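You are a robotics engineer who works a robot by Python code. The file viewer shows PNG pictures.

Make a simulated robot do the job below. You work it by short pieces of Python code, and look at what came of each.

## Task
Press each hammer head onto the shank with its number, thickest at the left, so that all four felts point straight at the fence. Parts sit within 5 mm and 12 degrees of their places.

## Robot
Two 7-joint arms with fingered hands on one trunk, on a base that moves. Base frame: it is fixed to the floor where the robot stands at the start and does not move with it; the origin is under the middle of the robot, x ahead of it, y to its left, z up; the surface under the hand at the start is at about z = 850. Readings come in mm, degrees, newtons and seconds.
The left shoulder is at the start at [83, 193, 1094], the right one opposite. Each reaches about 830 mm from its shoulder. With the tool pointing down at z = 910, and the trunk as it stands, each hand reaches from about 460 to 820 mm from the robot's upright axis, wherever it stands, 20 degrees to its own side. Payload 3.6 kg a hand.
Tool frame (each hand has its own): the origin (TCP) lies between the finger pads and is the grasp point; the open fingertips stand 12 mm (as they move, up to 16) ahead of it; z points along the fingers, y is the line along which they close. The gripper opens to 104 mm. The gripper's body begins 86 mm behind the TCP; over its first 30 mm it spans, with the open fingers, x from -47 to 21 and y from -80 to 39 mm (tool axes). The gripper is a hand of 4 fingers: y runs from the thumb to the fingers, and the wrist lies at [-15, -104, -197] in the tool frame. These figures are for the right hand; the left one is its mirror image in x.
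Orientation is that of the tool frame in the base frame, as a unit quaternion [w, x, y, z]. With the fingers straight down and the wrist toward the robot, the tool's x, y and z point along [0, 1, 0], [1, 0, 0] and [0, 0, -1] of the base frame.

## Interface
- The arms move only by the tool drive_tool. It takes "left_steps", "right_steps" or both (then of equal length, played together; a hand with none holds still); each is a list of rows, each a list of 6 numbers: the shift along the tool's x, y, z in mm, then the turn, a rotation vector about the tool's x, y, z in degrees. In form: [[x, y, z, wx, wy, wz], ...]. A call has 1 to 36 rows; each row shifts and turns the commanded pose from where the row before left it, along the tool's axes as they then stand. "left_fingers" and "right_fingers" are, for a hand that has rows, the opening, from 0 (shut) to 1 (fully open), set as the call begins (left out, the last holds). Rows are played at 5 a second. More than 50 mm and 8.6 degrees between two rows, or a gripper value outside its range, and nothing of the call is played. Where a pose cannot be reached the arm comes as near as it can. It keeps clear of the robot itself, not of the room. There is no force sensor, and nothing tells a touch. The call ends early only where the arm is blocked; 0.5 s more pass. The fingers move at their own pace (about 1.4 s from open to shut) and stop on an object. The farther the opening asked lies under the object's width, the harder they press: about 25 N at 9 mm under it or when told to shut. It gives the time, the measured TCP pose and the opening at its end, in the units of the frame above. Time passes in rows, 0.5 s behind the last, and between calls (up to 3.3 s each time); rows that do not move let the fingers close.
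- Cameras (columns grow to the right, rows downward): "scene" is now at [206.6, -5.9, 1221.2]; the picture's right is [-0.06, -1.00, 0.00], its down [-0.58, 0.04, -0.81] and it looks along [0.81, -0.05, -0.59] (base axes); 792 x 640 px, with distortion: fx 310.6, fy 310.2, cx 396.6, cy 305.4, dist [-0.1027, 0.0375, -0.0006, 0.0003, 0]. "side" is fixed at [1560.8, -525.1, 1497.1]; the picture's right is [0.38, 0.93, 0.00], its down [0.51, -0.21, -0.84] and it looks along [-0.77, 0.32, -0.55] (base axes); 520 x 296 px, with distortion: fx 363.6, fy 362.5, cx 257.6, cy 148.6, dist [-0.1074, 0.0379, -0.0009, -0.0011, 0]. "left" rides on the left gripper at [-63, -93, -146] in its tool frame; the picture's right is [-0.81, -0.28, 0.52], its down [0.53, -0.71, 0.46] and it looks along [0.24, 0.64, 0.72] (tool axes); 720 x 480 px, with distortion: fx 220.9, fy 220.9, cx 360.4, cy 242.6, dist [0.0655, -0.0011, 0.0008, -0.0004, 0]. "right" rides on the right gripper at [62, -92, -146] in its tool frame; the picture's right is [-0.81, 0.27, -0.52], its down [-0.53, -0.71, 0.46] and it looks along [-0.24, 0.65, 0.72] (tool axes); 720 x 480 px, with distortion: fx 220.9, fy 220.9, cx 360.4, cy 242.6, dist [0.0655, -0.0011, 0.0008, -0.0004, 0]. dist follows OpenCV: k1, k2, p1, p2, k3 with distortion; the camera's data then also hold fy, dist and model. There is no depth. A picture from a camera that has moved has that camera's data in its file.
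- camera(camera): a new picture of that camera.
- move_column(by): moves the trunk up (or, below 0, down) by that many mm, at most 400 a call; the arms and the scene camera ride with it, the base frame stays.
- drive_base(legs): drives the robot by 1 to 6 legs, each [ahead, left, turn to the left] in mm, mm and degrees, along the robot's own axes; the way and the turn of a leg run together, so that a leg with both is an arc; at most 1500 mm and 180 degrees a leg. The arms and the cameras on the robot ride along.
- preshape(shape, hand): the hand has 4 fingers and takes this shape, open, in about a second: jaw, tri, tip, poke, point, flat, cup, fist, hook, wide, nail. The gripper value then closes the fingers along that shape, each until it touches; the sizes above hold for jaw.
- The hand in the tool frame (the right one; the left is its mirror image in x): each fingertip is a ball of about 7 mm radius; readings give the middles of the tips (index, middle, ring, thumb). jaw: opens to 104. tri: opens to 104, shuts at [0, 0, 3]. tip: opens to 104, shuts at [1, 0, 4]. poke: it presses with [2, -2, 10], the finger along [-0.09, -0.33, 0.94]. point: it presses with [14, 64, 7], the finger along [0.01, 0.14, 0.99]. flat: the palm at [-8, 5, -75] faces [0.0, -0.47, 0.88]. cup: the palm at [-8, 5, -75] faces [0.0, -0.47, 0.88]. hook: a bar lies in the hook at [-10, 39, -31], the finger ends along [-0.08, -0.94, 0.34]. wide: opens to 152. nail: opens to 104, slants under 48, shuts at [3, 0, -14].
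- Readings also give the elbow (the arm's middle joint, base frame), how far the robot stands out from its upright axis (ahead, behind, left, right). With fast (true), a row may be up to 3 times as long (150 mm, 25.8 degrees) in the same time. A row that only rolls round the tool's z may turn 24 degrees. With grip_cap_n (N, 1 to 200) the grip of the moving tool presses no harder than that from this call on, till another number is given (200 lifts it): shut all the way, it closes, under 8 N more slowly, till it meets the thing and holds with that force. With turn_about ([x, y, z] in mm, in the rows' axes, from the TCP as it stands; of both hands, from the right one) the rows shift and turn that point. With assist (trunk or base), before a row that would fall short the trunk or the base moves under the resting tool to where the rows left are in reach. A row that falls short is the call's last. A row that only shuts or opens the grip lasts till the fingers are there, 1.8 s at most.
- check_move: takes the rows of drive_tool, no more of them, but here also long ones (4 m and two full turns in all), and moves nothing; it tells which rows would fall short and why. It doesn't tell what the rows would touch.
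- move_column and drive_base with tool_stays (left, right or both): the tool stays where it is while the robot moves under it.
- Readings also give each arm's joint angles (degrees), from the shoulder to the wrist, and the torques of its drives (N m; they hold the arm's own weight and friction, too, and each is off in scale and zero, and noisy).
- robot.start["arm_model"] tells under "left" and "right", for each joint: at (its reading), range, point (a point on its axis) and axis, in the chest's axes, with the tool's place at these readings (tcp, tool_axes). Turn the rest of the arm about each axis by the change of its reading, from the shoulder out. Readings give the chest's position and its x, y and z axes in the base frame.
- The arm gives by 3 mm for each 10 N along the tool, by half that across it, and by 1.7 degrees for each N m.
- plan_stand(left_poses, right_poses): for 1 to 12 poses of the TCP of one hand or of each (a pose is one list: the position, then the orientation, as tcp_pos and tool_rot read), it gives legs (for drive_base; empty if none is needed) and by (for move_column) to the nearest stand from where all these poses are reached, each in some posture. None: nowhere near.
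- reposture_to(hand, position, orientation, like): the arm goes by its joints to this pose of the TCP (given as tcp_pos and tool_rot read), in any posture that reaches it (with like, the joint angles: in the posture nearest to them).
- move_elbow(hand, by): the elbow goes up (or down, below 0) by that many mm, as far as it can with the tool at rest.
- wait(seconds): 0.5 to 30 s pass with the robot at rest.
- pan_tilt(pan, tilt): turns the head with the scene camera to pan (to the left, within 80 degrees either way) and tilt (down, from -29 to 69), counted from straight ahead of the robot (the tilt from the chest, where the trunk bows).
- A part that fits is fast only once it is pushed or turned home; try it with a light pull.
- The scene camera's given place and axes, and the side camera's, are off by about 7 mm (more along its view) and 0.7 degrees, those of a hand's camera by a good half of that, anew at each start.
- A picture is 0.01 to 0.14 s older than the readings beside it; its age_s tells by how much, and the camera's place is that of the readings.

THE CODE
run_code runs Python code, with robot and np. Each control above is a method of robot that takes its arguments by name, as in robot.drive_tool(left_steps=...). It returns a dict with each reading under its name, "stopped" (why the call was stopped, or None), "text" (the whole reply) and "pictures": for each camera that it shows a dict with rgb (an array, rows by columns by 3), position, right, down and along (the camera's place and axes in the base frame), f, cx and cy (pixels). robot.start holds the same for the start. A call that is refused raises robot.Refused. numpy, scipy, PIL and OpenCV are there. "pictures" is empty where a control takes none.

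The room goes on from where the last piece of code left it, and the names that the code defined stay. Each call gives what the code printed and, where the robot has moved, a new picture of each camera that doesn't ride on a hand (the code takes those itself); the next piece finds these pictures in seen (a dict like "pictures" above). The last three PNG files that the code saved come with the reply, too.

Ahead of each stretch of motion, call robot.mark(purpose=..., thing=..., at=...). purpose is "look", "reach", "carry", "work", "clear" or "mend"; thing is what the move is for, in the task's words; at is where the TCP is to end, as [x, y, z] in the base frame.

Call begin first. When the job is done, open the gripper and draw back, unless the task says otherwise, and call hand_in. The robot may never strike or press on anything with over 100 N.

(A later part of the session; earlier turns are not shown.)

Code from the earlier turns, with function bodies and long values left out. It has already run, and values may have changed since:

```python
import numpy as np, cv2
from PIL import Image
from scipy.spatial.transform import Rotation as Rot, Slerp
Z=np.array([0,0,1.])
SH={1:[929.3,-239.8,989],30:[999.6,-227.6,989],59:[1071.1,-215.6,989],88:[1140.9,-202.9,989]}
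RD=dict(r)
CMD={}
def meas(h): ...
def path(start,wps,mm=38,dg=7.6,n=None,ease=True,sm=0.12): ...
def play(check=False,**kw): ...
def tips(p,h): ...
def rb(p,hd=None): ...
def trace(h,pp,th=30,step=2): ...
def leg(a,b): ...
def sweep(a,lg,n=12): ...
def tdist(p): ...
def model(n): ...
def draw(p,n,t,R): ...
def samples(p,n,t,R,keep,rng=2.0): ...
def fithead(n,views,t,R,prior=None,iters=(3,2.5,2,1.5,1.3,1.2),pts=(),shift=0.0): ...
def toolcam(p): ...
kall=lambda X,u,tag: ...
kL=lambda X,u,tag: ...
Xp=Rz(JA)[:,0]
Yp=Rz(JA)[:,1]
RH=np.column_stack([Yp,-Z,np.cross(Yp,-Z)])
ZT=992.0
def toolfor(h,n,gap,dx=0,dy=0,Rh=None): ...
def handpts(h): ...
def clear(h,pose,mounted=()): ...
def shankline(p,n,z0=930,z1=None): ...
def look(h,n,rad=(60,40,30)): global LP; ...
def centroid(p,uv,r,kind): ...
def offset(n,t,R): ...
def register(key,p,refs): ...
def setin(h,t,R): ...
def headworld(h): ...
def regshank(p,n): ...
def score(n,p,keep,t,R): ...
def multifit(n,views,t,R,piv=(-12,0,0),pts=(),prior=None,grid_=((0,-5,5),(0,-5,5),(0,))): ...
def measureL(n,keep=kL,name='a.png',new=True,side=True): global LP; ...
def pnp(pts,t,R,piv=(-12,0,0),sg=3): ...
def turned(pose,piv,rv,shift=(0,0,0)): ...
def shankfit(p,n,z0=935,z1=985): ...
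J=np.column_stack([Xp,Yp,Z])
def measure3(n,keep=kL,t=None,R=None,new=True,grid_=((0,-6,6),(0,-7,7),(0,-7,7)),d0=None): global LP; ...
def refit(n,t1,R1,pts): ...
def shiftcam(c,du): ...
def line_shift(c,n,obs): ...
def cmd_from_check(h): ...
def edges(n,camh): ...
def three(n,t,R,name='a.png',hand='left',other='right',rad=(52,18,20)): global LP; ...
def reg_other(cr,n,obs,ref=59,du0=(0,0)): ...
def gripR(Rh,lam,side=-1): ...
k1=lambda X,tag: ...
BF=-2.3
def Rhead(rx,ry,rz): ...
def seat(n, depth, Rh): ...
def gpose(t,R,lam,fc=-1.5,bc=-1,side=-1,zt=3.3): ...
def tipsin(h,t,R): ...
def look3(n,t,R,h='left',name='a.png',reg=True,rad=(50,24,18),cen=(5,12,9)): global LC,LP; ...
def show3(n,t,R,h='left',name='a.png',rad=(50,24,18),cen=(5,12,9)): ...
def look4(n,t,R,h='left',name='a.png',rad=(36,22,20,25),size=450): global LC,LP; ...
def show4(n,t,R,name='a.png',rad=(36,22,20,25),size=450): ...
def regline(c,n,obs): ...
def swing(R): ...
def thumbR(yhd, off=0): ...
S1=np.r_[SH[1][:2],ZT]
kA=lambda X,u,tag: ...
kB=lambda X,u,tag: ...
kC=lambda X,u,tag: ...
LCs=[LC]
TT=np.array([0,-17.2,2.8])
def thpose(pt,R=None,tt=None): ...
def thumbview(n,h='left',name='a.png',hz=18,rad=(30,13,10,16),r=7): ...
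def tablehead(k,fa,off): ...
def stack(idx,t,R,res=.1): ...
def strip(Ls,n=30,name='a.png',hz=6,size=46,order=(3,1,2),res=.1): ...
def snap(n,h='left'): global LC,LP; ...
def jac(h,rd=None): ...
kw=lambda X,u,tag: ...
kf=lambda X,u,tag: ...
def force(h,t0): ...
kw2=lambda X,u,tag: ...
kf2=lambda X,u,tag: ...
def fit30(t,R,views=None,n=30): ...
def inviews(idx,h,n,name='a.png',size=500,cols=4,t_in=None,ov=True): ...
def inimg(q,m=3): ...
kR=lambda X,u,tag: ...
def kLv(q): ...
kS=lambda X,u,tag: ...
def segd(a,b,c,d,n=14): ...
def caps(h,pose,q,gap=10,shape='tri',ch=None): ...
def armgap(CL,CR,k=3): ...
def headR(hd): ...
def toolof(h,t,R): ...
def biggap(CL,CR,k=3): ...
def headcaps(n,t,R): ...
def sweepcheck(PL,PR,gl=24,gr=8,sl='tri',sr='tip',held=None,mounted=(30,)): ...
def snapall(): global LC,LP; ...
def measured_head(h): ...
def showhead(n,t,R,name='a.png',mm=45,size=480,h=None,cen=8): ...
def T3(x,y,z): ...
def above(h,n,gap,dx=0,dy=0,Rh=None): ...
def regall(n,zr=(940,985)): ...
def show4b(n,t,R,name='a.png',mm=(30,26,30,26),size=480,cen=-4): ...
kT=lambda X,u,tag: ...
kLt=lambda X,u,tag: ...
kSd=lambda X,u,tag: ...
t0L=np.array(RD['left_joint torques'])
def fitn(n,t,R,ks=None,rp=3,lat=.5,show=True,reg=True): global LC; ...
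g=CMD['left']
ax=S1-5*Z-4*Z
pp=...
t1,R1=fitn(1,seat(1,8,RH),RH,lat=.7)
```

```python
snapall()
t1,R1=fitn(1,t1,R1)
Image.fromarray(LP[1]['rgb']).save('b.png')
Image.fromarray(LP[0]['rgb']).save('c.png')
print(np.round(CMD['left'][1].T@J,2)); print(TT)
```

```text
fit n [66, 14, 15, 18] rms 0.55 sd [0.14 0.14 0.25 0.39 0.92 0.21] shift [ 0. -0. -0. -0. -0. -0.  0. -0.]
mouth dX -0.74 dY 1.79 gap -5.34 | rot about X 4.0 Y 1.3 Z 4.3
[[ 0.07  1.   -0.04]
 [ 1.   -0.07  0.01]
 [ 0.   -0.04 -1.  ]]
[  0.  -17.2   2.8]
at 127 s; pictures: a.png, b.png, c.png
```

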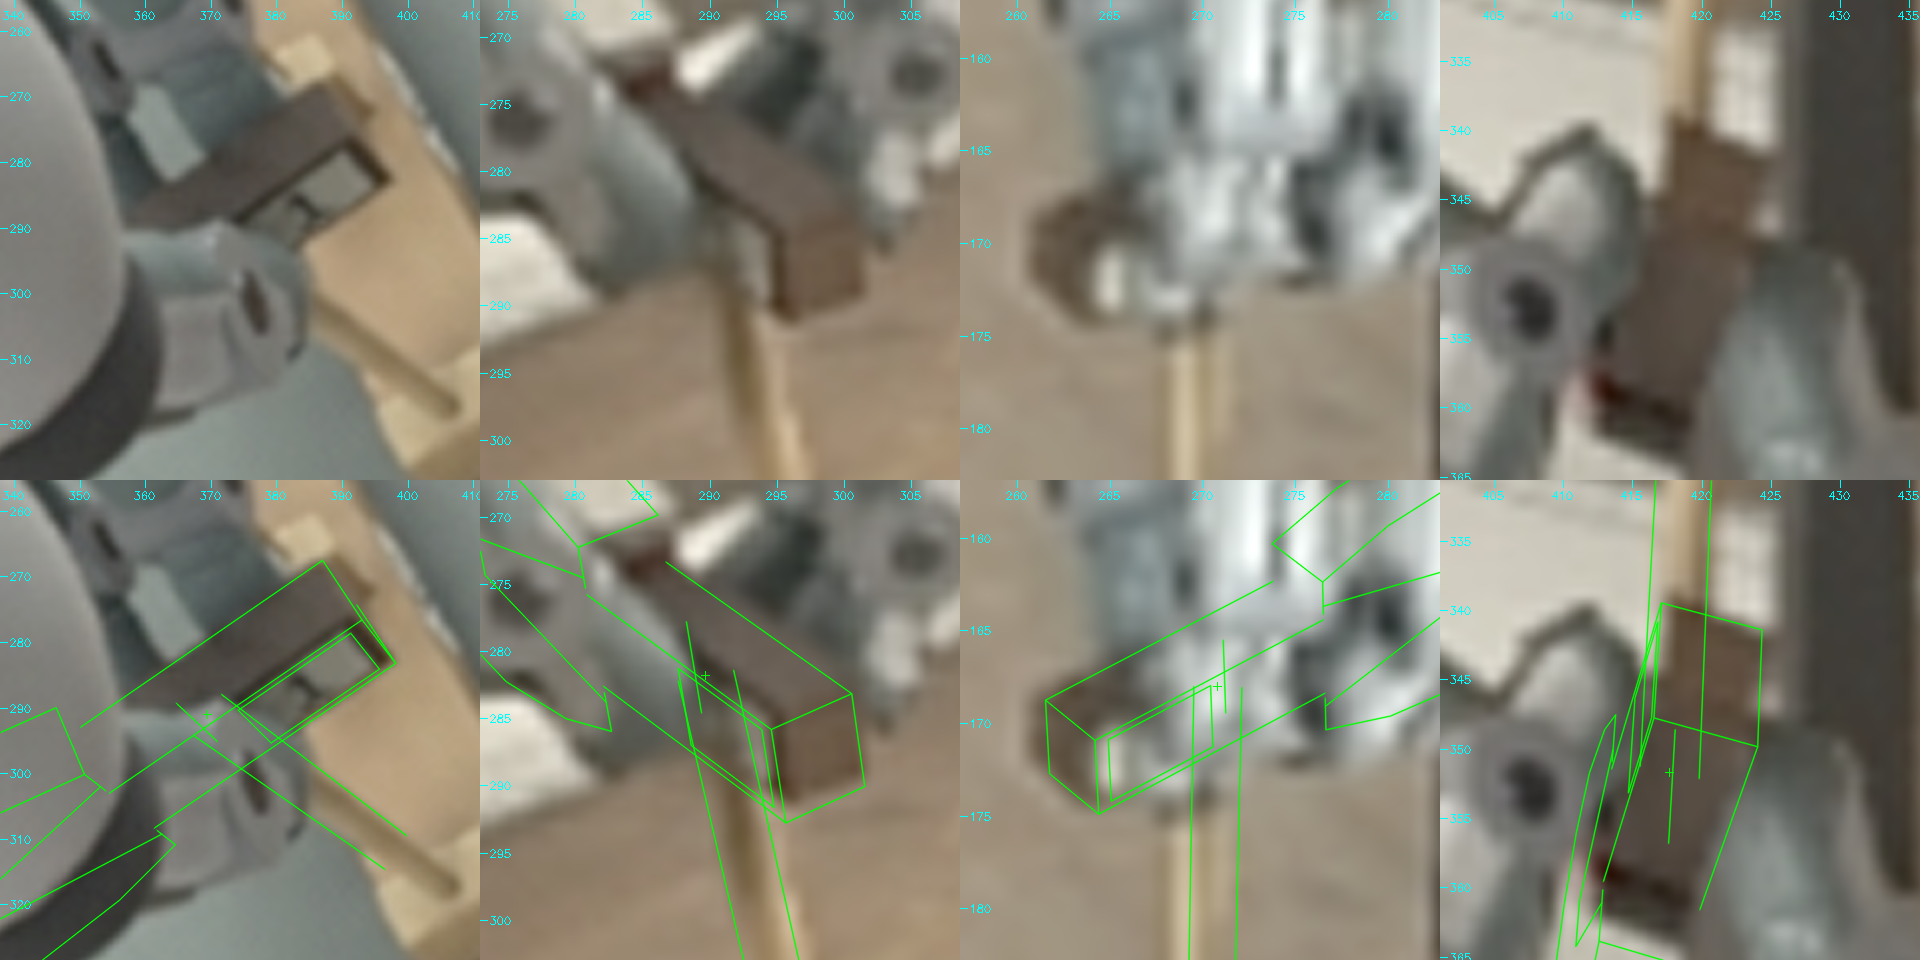

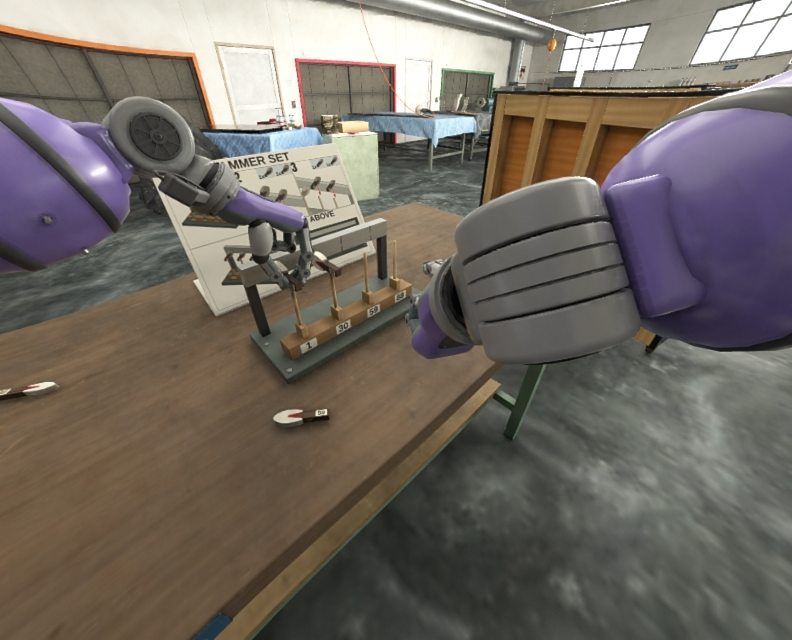

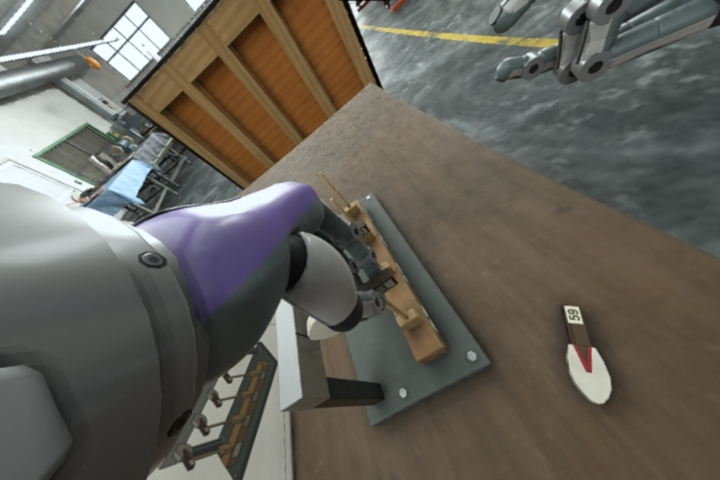

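```python
robot.mark(purpose='work',thing='hammer head 1',at=[944.5,-247.1,994.8])
piv=np.r_[SH[1][:2],ZT]
c0=CMD['left']
P=[turned(c0,piv,-2.2*Z,1.2*Z-0.6*Xp),turned(c0,piv,-4.0*Z,4.2*Z-1.6*Xp)]
r=play(left=P)
print(RD['left_fingertips'],force('left',t0L))
snapall();t1,R1=fitn(1,t1,Rot.from_rotvec(np.radians(-3.5*Z)).as_matrix()@R1)
```

```text
t 128.1 rows 2 stopped None chest [781.8, -778.8, 1107.6]
left tcp [ 944.3 -248.5  997.4] err [-0.51 -0.88  2.6 ] ang 0.65 gap 7.3 q [126.0, 42.0, -78.0, 80.0, 104.0, -69.0, -19.0] elbow [585.6, -361.3, 1121.5] tips [-8.7, 10.1, 3.4] [-0.9, -12.1, 2.0] tq [11.7, -2.59, 3.44, -0.19, 0.6, 0.04, -0.12]
[[-8.7, 10.1, 3.4], [9.7, 7.4, 2.6], [25.2, -3.9, -67.0], [-0.9, -12.1, 2.0]] [-0.5  2.   3.8]
 fit n [67, 11, 16, 17] rms 0.58 sd [0.15 0.12 0.25 0.44 1.   0.27] shift [ 0.  0. -0.  0.  0. -0. -0.  0.]
mouth dX -0.59 dY 2.03 gap -6.11 | rot about X 5.0 Y -1.3 Z 1.9
at 128 s; pictures: scene, side, a.png
```

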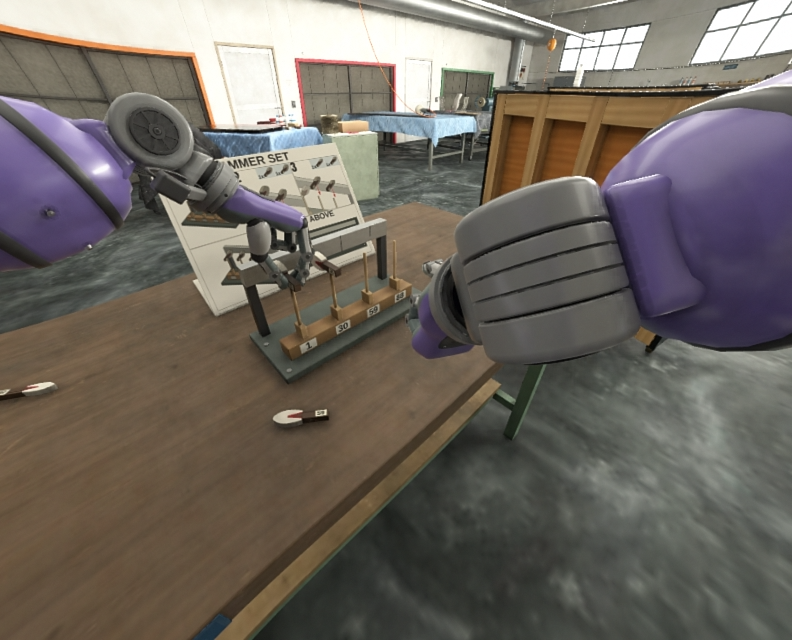

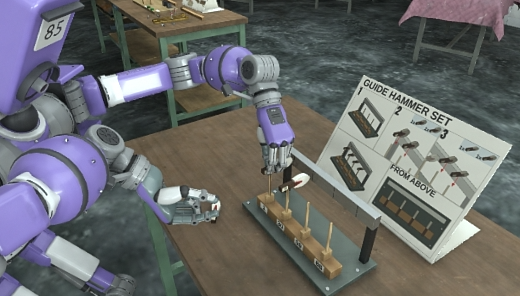

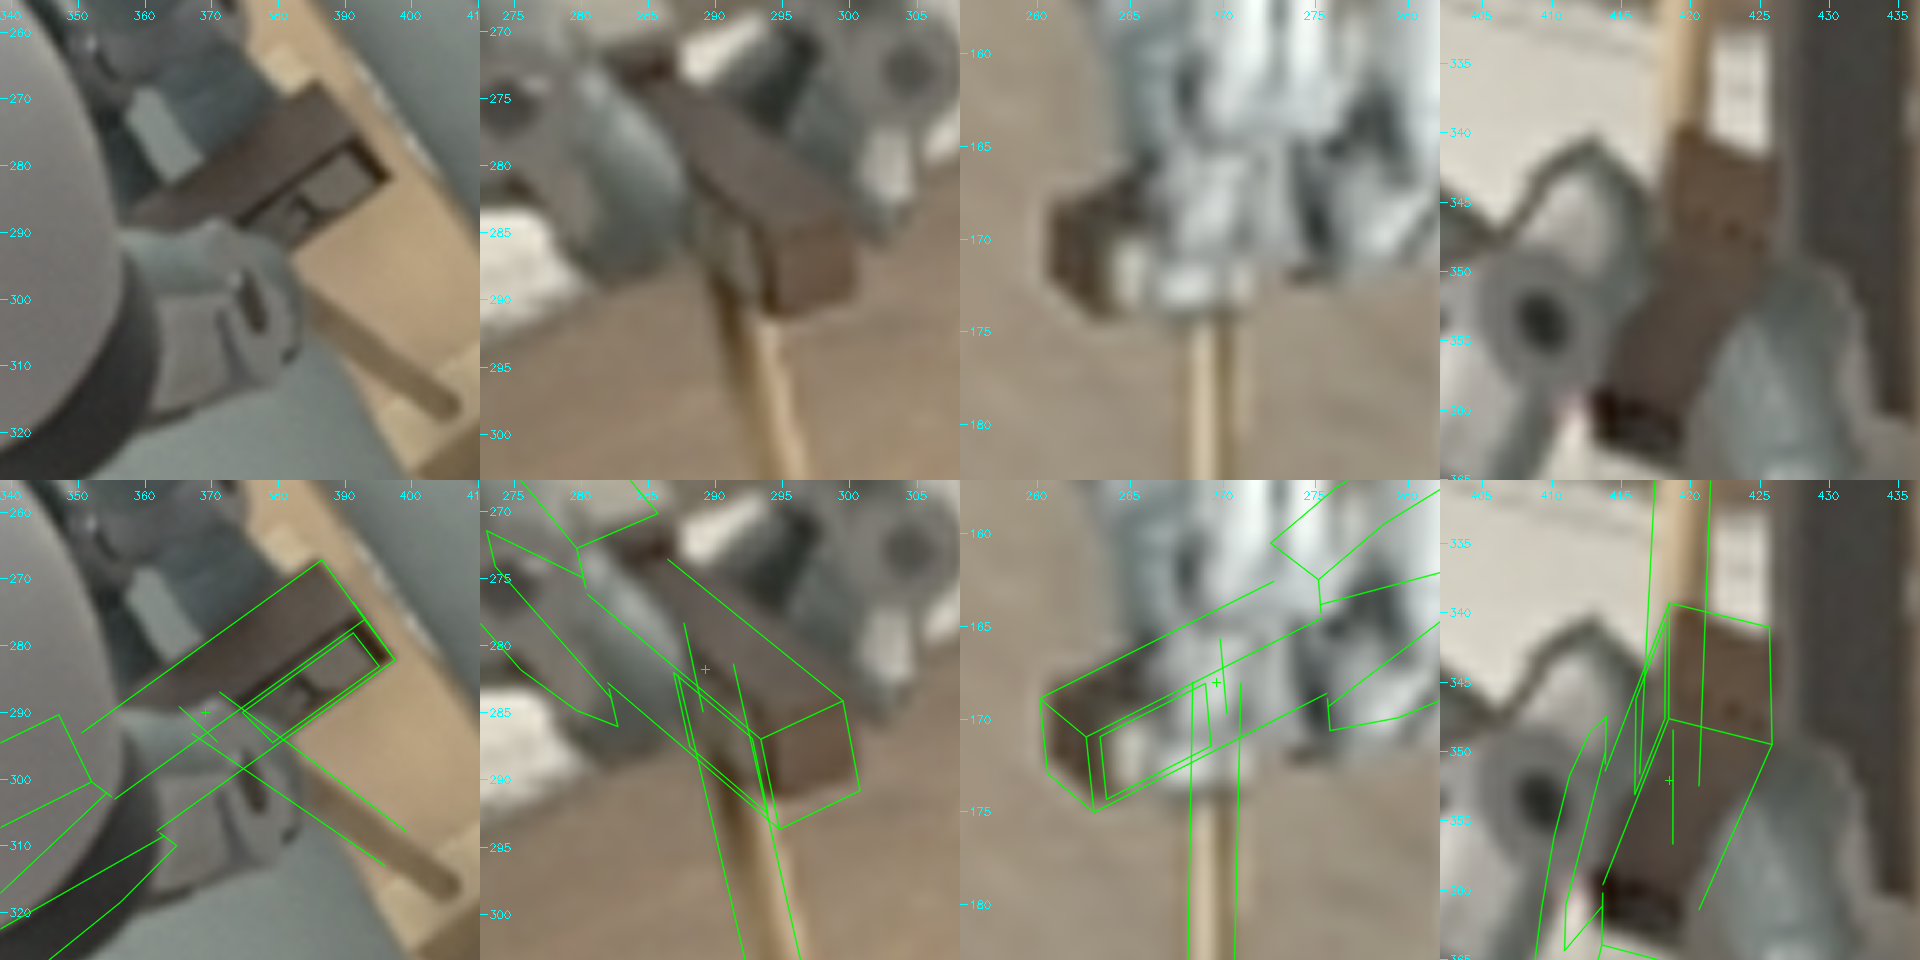

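```python
c0=CMD['left'];m0=meas('left')
Rp=thumbR(0,15)
top=np.r_[SH[1][:2],ZT-5.7+12]
hov=thpose(top+9.5*Z+0.8*Xp,Rp,np.array([0,-18.,2.8]))
w1=(m0[0]+12*Z+1.5*Xp,c0[1])
P=[(m0[0]-0.5*Z,c0[1])]
P+=path(P[0],[w1,hov],mm=12,dg=6.5)
for p,R in P: print(((p-np.r_[SH[1][:2],ZT])@J).round(1),'thumb',((p+R@[0,-18,2.8]-top)@J).round(1),'finger',((p+R@[0,17.5,3.5]-top)@J).round(1))
low=(hov[0]-6*Z,hov[1])
sweepcheck(P+[low],[CMD['right']]*(len(P)+1),gl=21,gr=18)
play(left=P,check=True)
```

```text
[ 3.1 -1.3  4.9] thumb [-14.8   1.2  -4.3] finger [20.4 -3.9 -4.8]
[ 3.8 -1.3 10.7] thumb [-14.1   1.2   1.5] finger [21.1 -3.9  1. ]
[ 6.  -1.1 16.4] thumb [-12.    1.1   7.9] finger [23.2 -3.5  6.1]
[ 9.6 -0.8 15.6] thumb [-8.5  0.8  8.7] finger [26.5 -2.5  3.7]
[13.3 -0.5 14.2] thumb [-4.9  0.5  9. ] finger [29.6 -1.5  0.8]
[17.  -0.2 12.9] thumb [-1.   0.2  9.4] finger [32.6 -0.5 -2.1]
[18.7  0.  12.3] thumb [ 0.8 -0.   9.5] finger [33.9  0.  -3.3]
L[ 944. -248.  997.] R[1065. -417. 1035.] e0/0 m40/7 arms [(164, 'palmA', 'thumb')] env [(5, 'thumb', 's1')] [(159, 'f0b', '30wood')]
L[ 945. -248. 1003.] R[1065. -417. 1035.] e0/0 m37/7 arms [(164, 'palmA', 'thumb')] env [(7, 'thumb', 's1')] [(159, 'f0b', '30wood')]
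L[ 947. -248. 1008.] R[1065. -417. 1035.] e0/0 m35/7 arms [(164, 'f0a', 'thumb')] env [(10, 'thumb', 's1')] [(159, 'f0b', '30wood')]
L[ 951. -247. 1008.] R[1065. -417. 1035.] e0/0 m31/7 arms [(160, 'palmA', 'thumb')] env [(9, 'thumb', 's1')] [(159, 'f0b', '30wood')]
L[ 954. -246. 1006.] R[1065. -417. 1035.] e0/0 m28/7 arms [(158, 'palmA', 'thumb')] env [(8, 'thumb', 's1')] [(159, 'f0b', '30wood')]
L[ 958. -245. 1005.] R[1065. -417. 1035.] e0/0 m25/7 arms [(157, 'palmA', 'thumb')] env [(8, 'thumb', 's1')] [(159, 'f0b', '30wood')]
L[ 959. -244. 1004.] R[1065. -417. 1035.] e0/0 m24/7 arms [(156, 'palmA', 'thumb')] env [(8, 'thumb', 's1')] [(159, 'f0b', '30wood')]
L[ 959. -244.  998.] R[1065. -417. 1035.] e0/0 m25/7 arms [(156, 'palmA', 'thumb')] env [(2, 'thumb', 's1')] [(159, 'f0b', '30wood')]
every row is in reach
left fingertips at the last pose, as now bent (base frame): [[968.0, -252.0, 997.0], [962.0, -234.0, 999.0], [971.0, -216.0, 1068.0], [947.0, -248.0, 1006.0]]
at 128 s; pictures: scene, side
```

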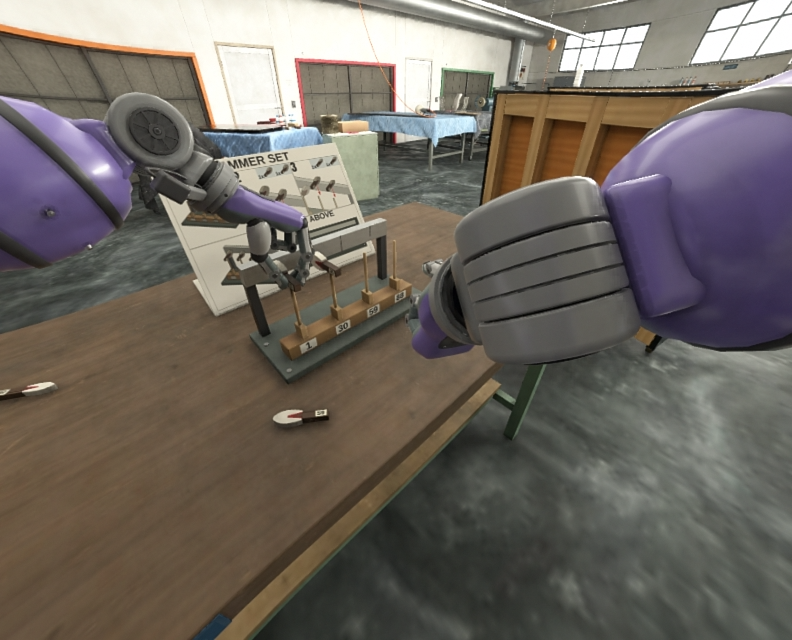

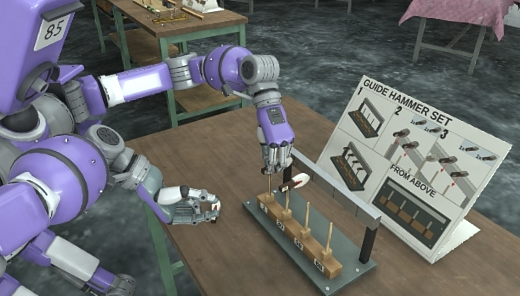

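```python
robot.mark(purpose='work',thing='hammer head 1',at=[float(x) for x in hov[0]])
r=play(left=P,left_fingers=0.2,grip_cap_n=200)
t0L=np.array(RD['left_joint torques'])
snapall();t1,R1=fitn(1,t1,R1)
tp=tips(LP[0],'left')[3];print('thumb rel',((tp-(t1+R1@[BF,-6,0]))@J).round(1),RD['left_fingertips'])
```

```text
t 129.9 rows 7 stopped None chest [782.7, -779.8, 1104.3]
left tcp [ 957.8 -245.1 1003.3] err [-1.61 -0.74 -0.97] ang 0.65 gap 21.5 q [136.0, 25.0, -88.0, 63.0, 100.0, -85.0, -11.0] elbow [669.7, -366.6, 1161.2] tips [-9.0, 18.7, 4.1] [-0.4, -18.9, 3.4] tq [15.96, -0.64, 3.81, -0.8, 0.22, 0.66, -0.06]
 fit n [59, 24, 15, 17] rms 0.57 sd [0.08 0.18 0.26 0.36 0.76 0.18] shift [ 0.  0. -0. -0.  0.  0. -0. -0.]
mouth dX -0.62 dY 2.20 gap -4.27 | rot about X 3.9 Y -2.2 Z 0.3
thumb rel [-0.9  0.1  6.8] [[-9.0, 18.7, 4.1], [9.4, 18.2, 3.5], [25.3, -7.2, -56.3], [-0.4, -18.9, 3.4]]
at 130 s; pictures: scene, side, a.png
```

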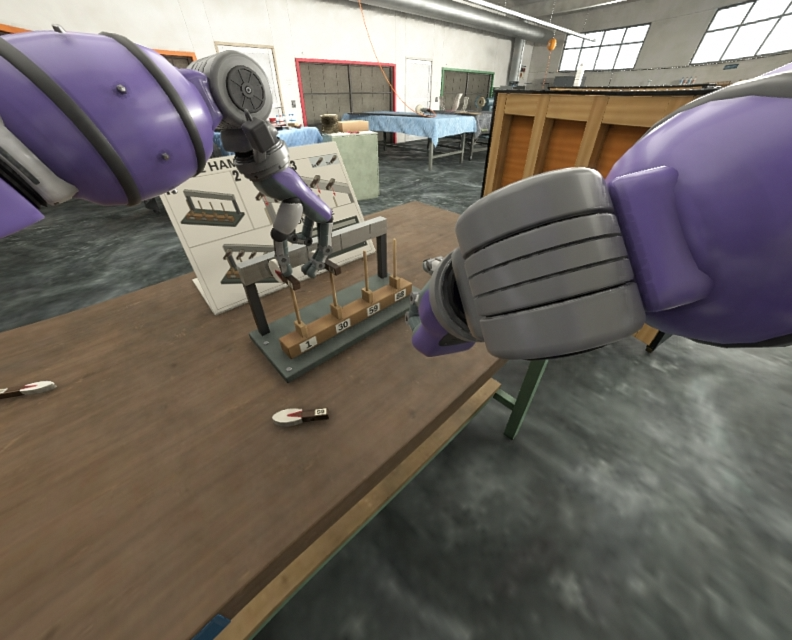

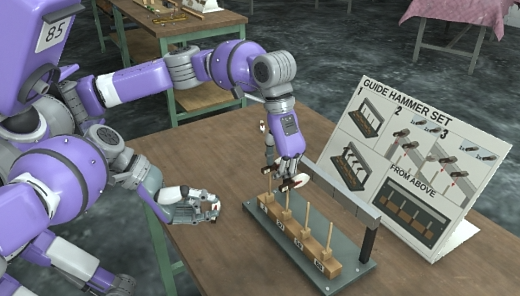

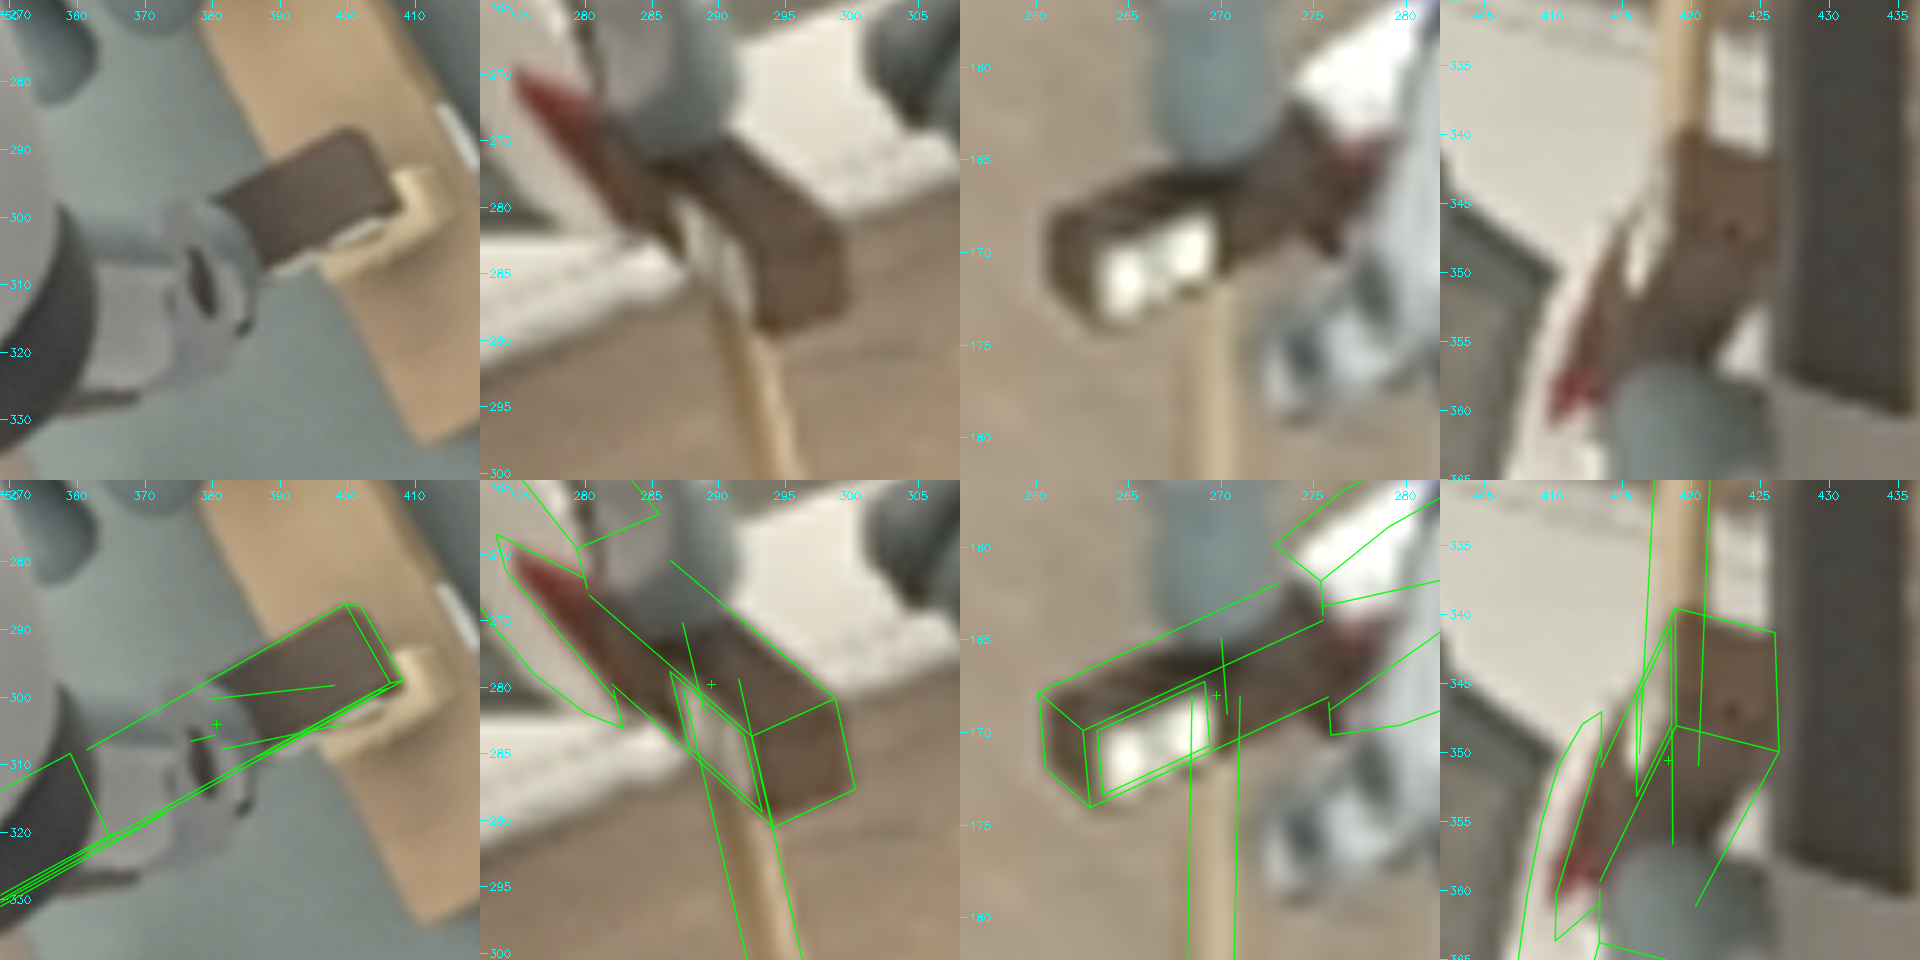

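```python
c0=CMD['left'];tp0=c0[0]+c0[1]@np.array([0,-18.9,3.2])
P=[turned(c0,tp0,0*Yp,-2.0*Z+1.6*Xp),turned(c0,tp0,.5*Yp,-5.0*Z+2.3*Xp),turned(c0,tp0,1.2*Yp,-8*Z+2.9*Xp),turned(c0,tp0,2*Yp,-10.5*Z+3.4*Xp)]
robot.mark(purpose='work',thing='hammer head 1',at=[float(x) for x in P[-1][0]])
r=play(left=P)
print(force('left',t0L))
snapall();t1,R1=fitn(1,t1-2*Z,R1)
tp=tips(LP[0],'left')[3];print('thumb rel',((tp-(t1+R1@[BF,-6,0]))@J).round(1),((tp-S1)@J).round(1),RD['left_fingertips'])
```

```text
t 131.2 rows 4 stopped None chest [782.5, -779.3, 1105.3]
left tcp [ 961.7 -244.4  998.6] err [-0.92 -0.65  5.48] ang 0.76 gap 19.3 q [136.0, 23.0, -88.0, 60.0, 100.0, -86.0, -11.0] elbow [686.5, -370.0, 1161.9] tips [-9.0, 18.7, 4.1] [1.3, -20.5, 4.0] tq [10.77, -2.01, 1.09, -0.33, 0.23, 0.85, -0.08]
[-2.4  0.5 10.2]
 fit n [70, 12, 13, 20] rms 0.59 sd [0.07 0.21 0.41 0.4  0.6  0.12] shift [ 0.  0.  0. -0.  0.  0. -0.  0.]
mouth dX -1.18 dY 1.36 gap -7.89 | rot about X 1.1 Y -0.5 Z -2.0
thumb rel [1.7 1.9 6.3] [ 0.4  0.7 10.3] [[-9.0, 18.7, 4.1], [9.1, 16.0, 4.0], [25.3, -7.2, -56.3], [1.3, -20.5, 4.0]]
at 132 s; pictures: scene, side, a.png
```

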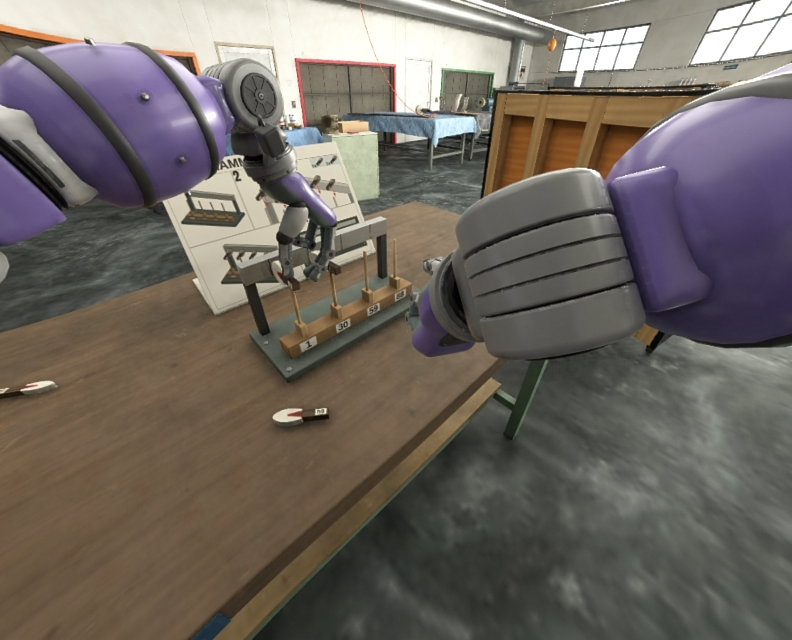

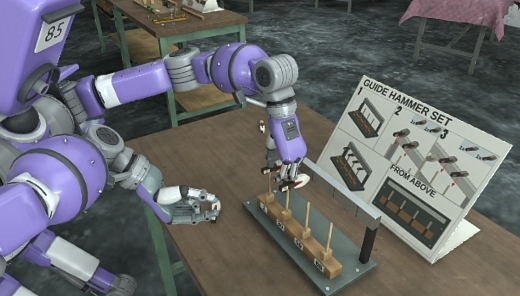

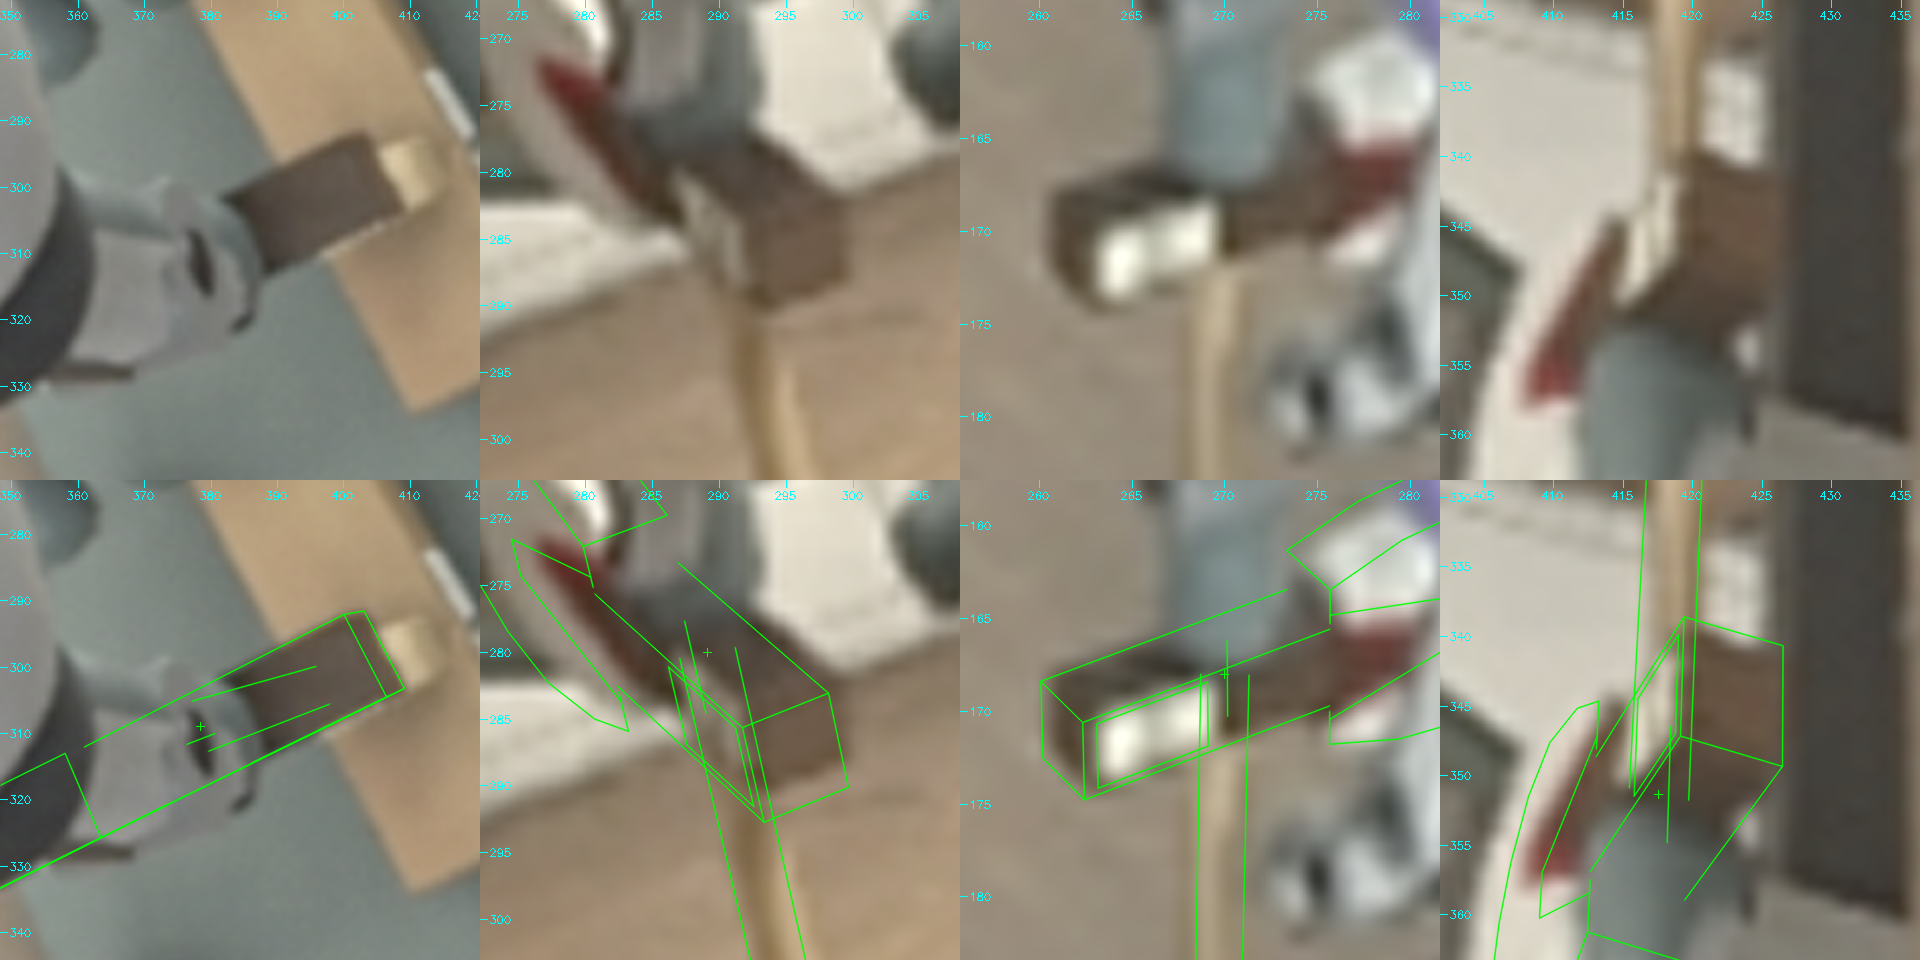

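```python
c0=CMD['left'];tp0=c0[0]+c0[1]@np.array([0,-18.9,3.2])
P=[turned(c0,tp0,.3*Yp,-3.0*Z-0.1*Xp-0.6*Yp),turned(c0,tp0,.6*Yp,-6.0*Z-0.1*Xp-1.0*Yp)]
robot.mark(purpose='work',thing='hammer head 1',at=[float(x) for x in P[-1][0]])
r=play(left=P)
print(force('left',t0L))
snapall();t1,R1=fitn(1,t1-0.5*Z,Rhead(-1,0,-3))
tp=tips(LP[0],'left')[3];print('thumb rel',((tp-(t1+R1@[BF,-6,0]))@J).round(1),((tp-S1)@J).round(1),RD['left_fingertips'])
strip(LCs[-3:],n=1,name='b.png',size=56)
```

```text
t 132.7 rows 2 stopped None chest [782.3, -780.1, 1104.9]
left tcp [ 961.  -244.4  996.1] err [-1.66  0.36  9.18] ang 1.24 gap 20.3 q [135.0, 23.0, -88.0, 60.0, 99.0, -86.0, -11.0] elbow [686.0, -370.3, 1157.2] tips [-9.0, 18.7, 4.1] [-0.3, -19.1, 2.4] tq [7.34, -4.93, -0.2, 0.08, 0.5, 1.48, -0.09]
[-8.   1.8 17.3]
 fit n [56, 19, 12, 17] rms 0.73 sd [0.1  0.19 0.32 0.37 0.73 0.28] shift [ 0.  0.  0. -0. -0.  0. -0. -0.]
mouth dX -1.67 dY 1.38 gap -8.12 | rot about X 1.2 Y -2.8 Z -5.3
thumb rel [4.1 0.3 5. ] [ 1.6 -0.8  8.9] [[-9.0, 18.7, 4.1], [9.8, 14.9, 3.0], [25.3, -7.2, -56.3], [-0.3, -19.1, 2.4]]
at 133 s; pictures: scene, side, a.png, b.png
```

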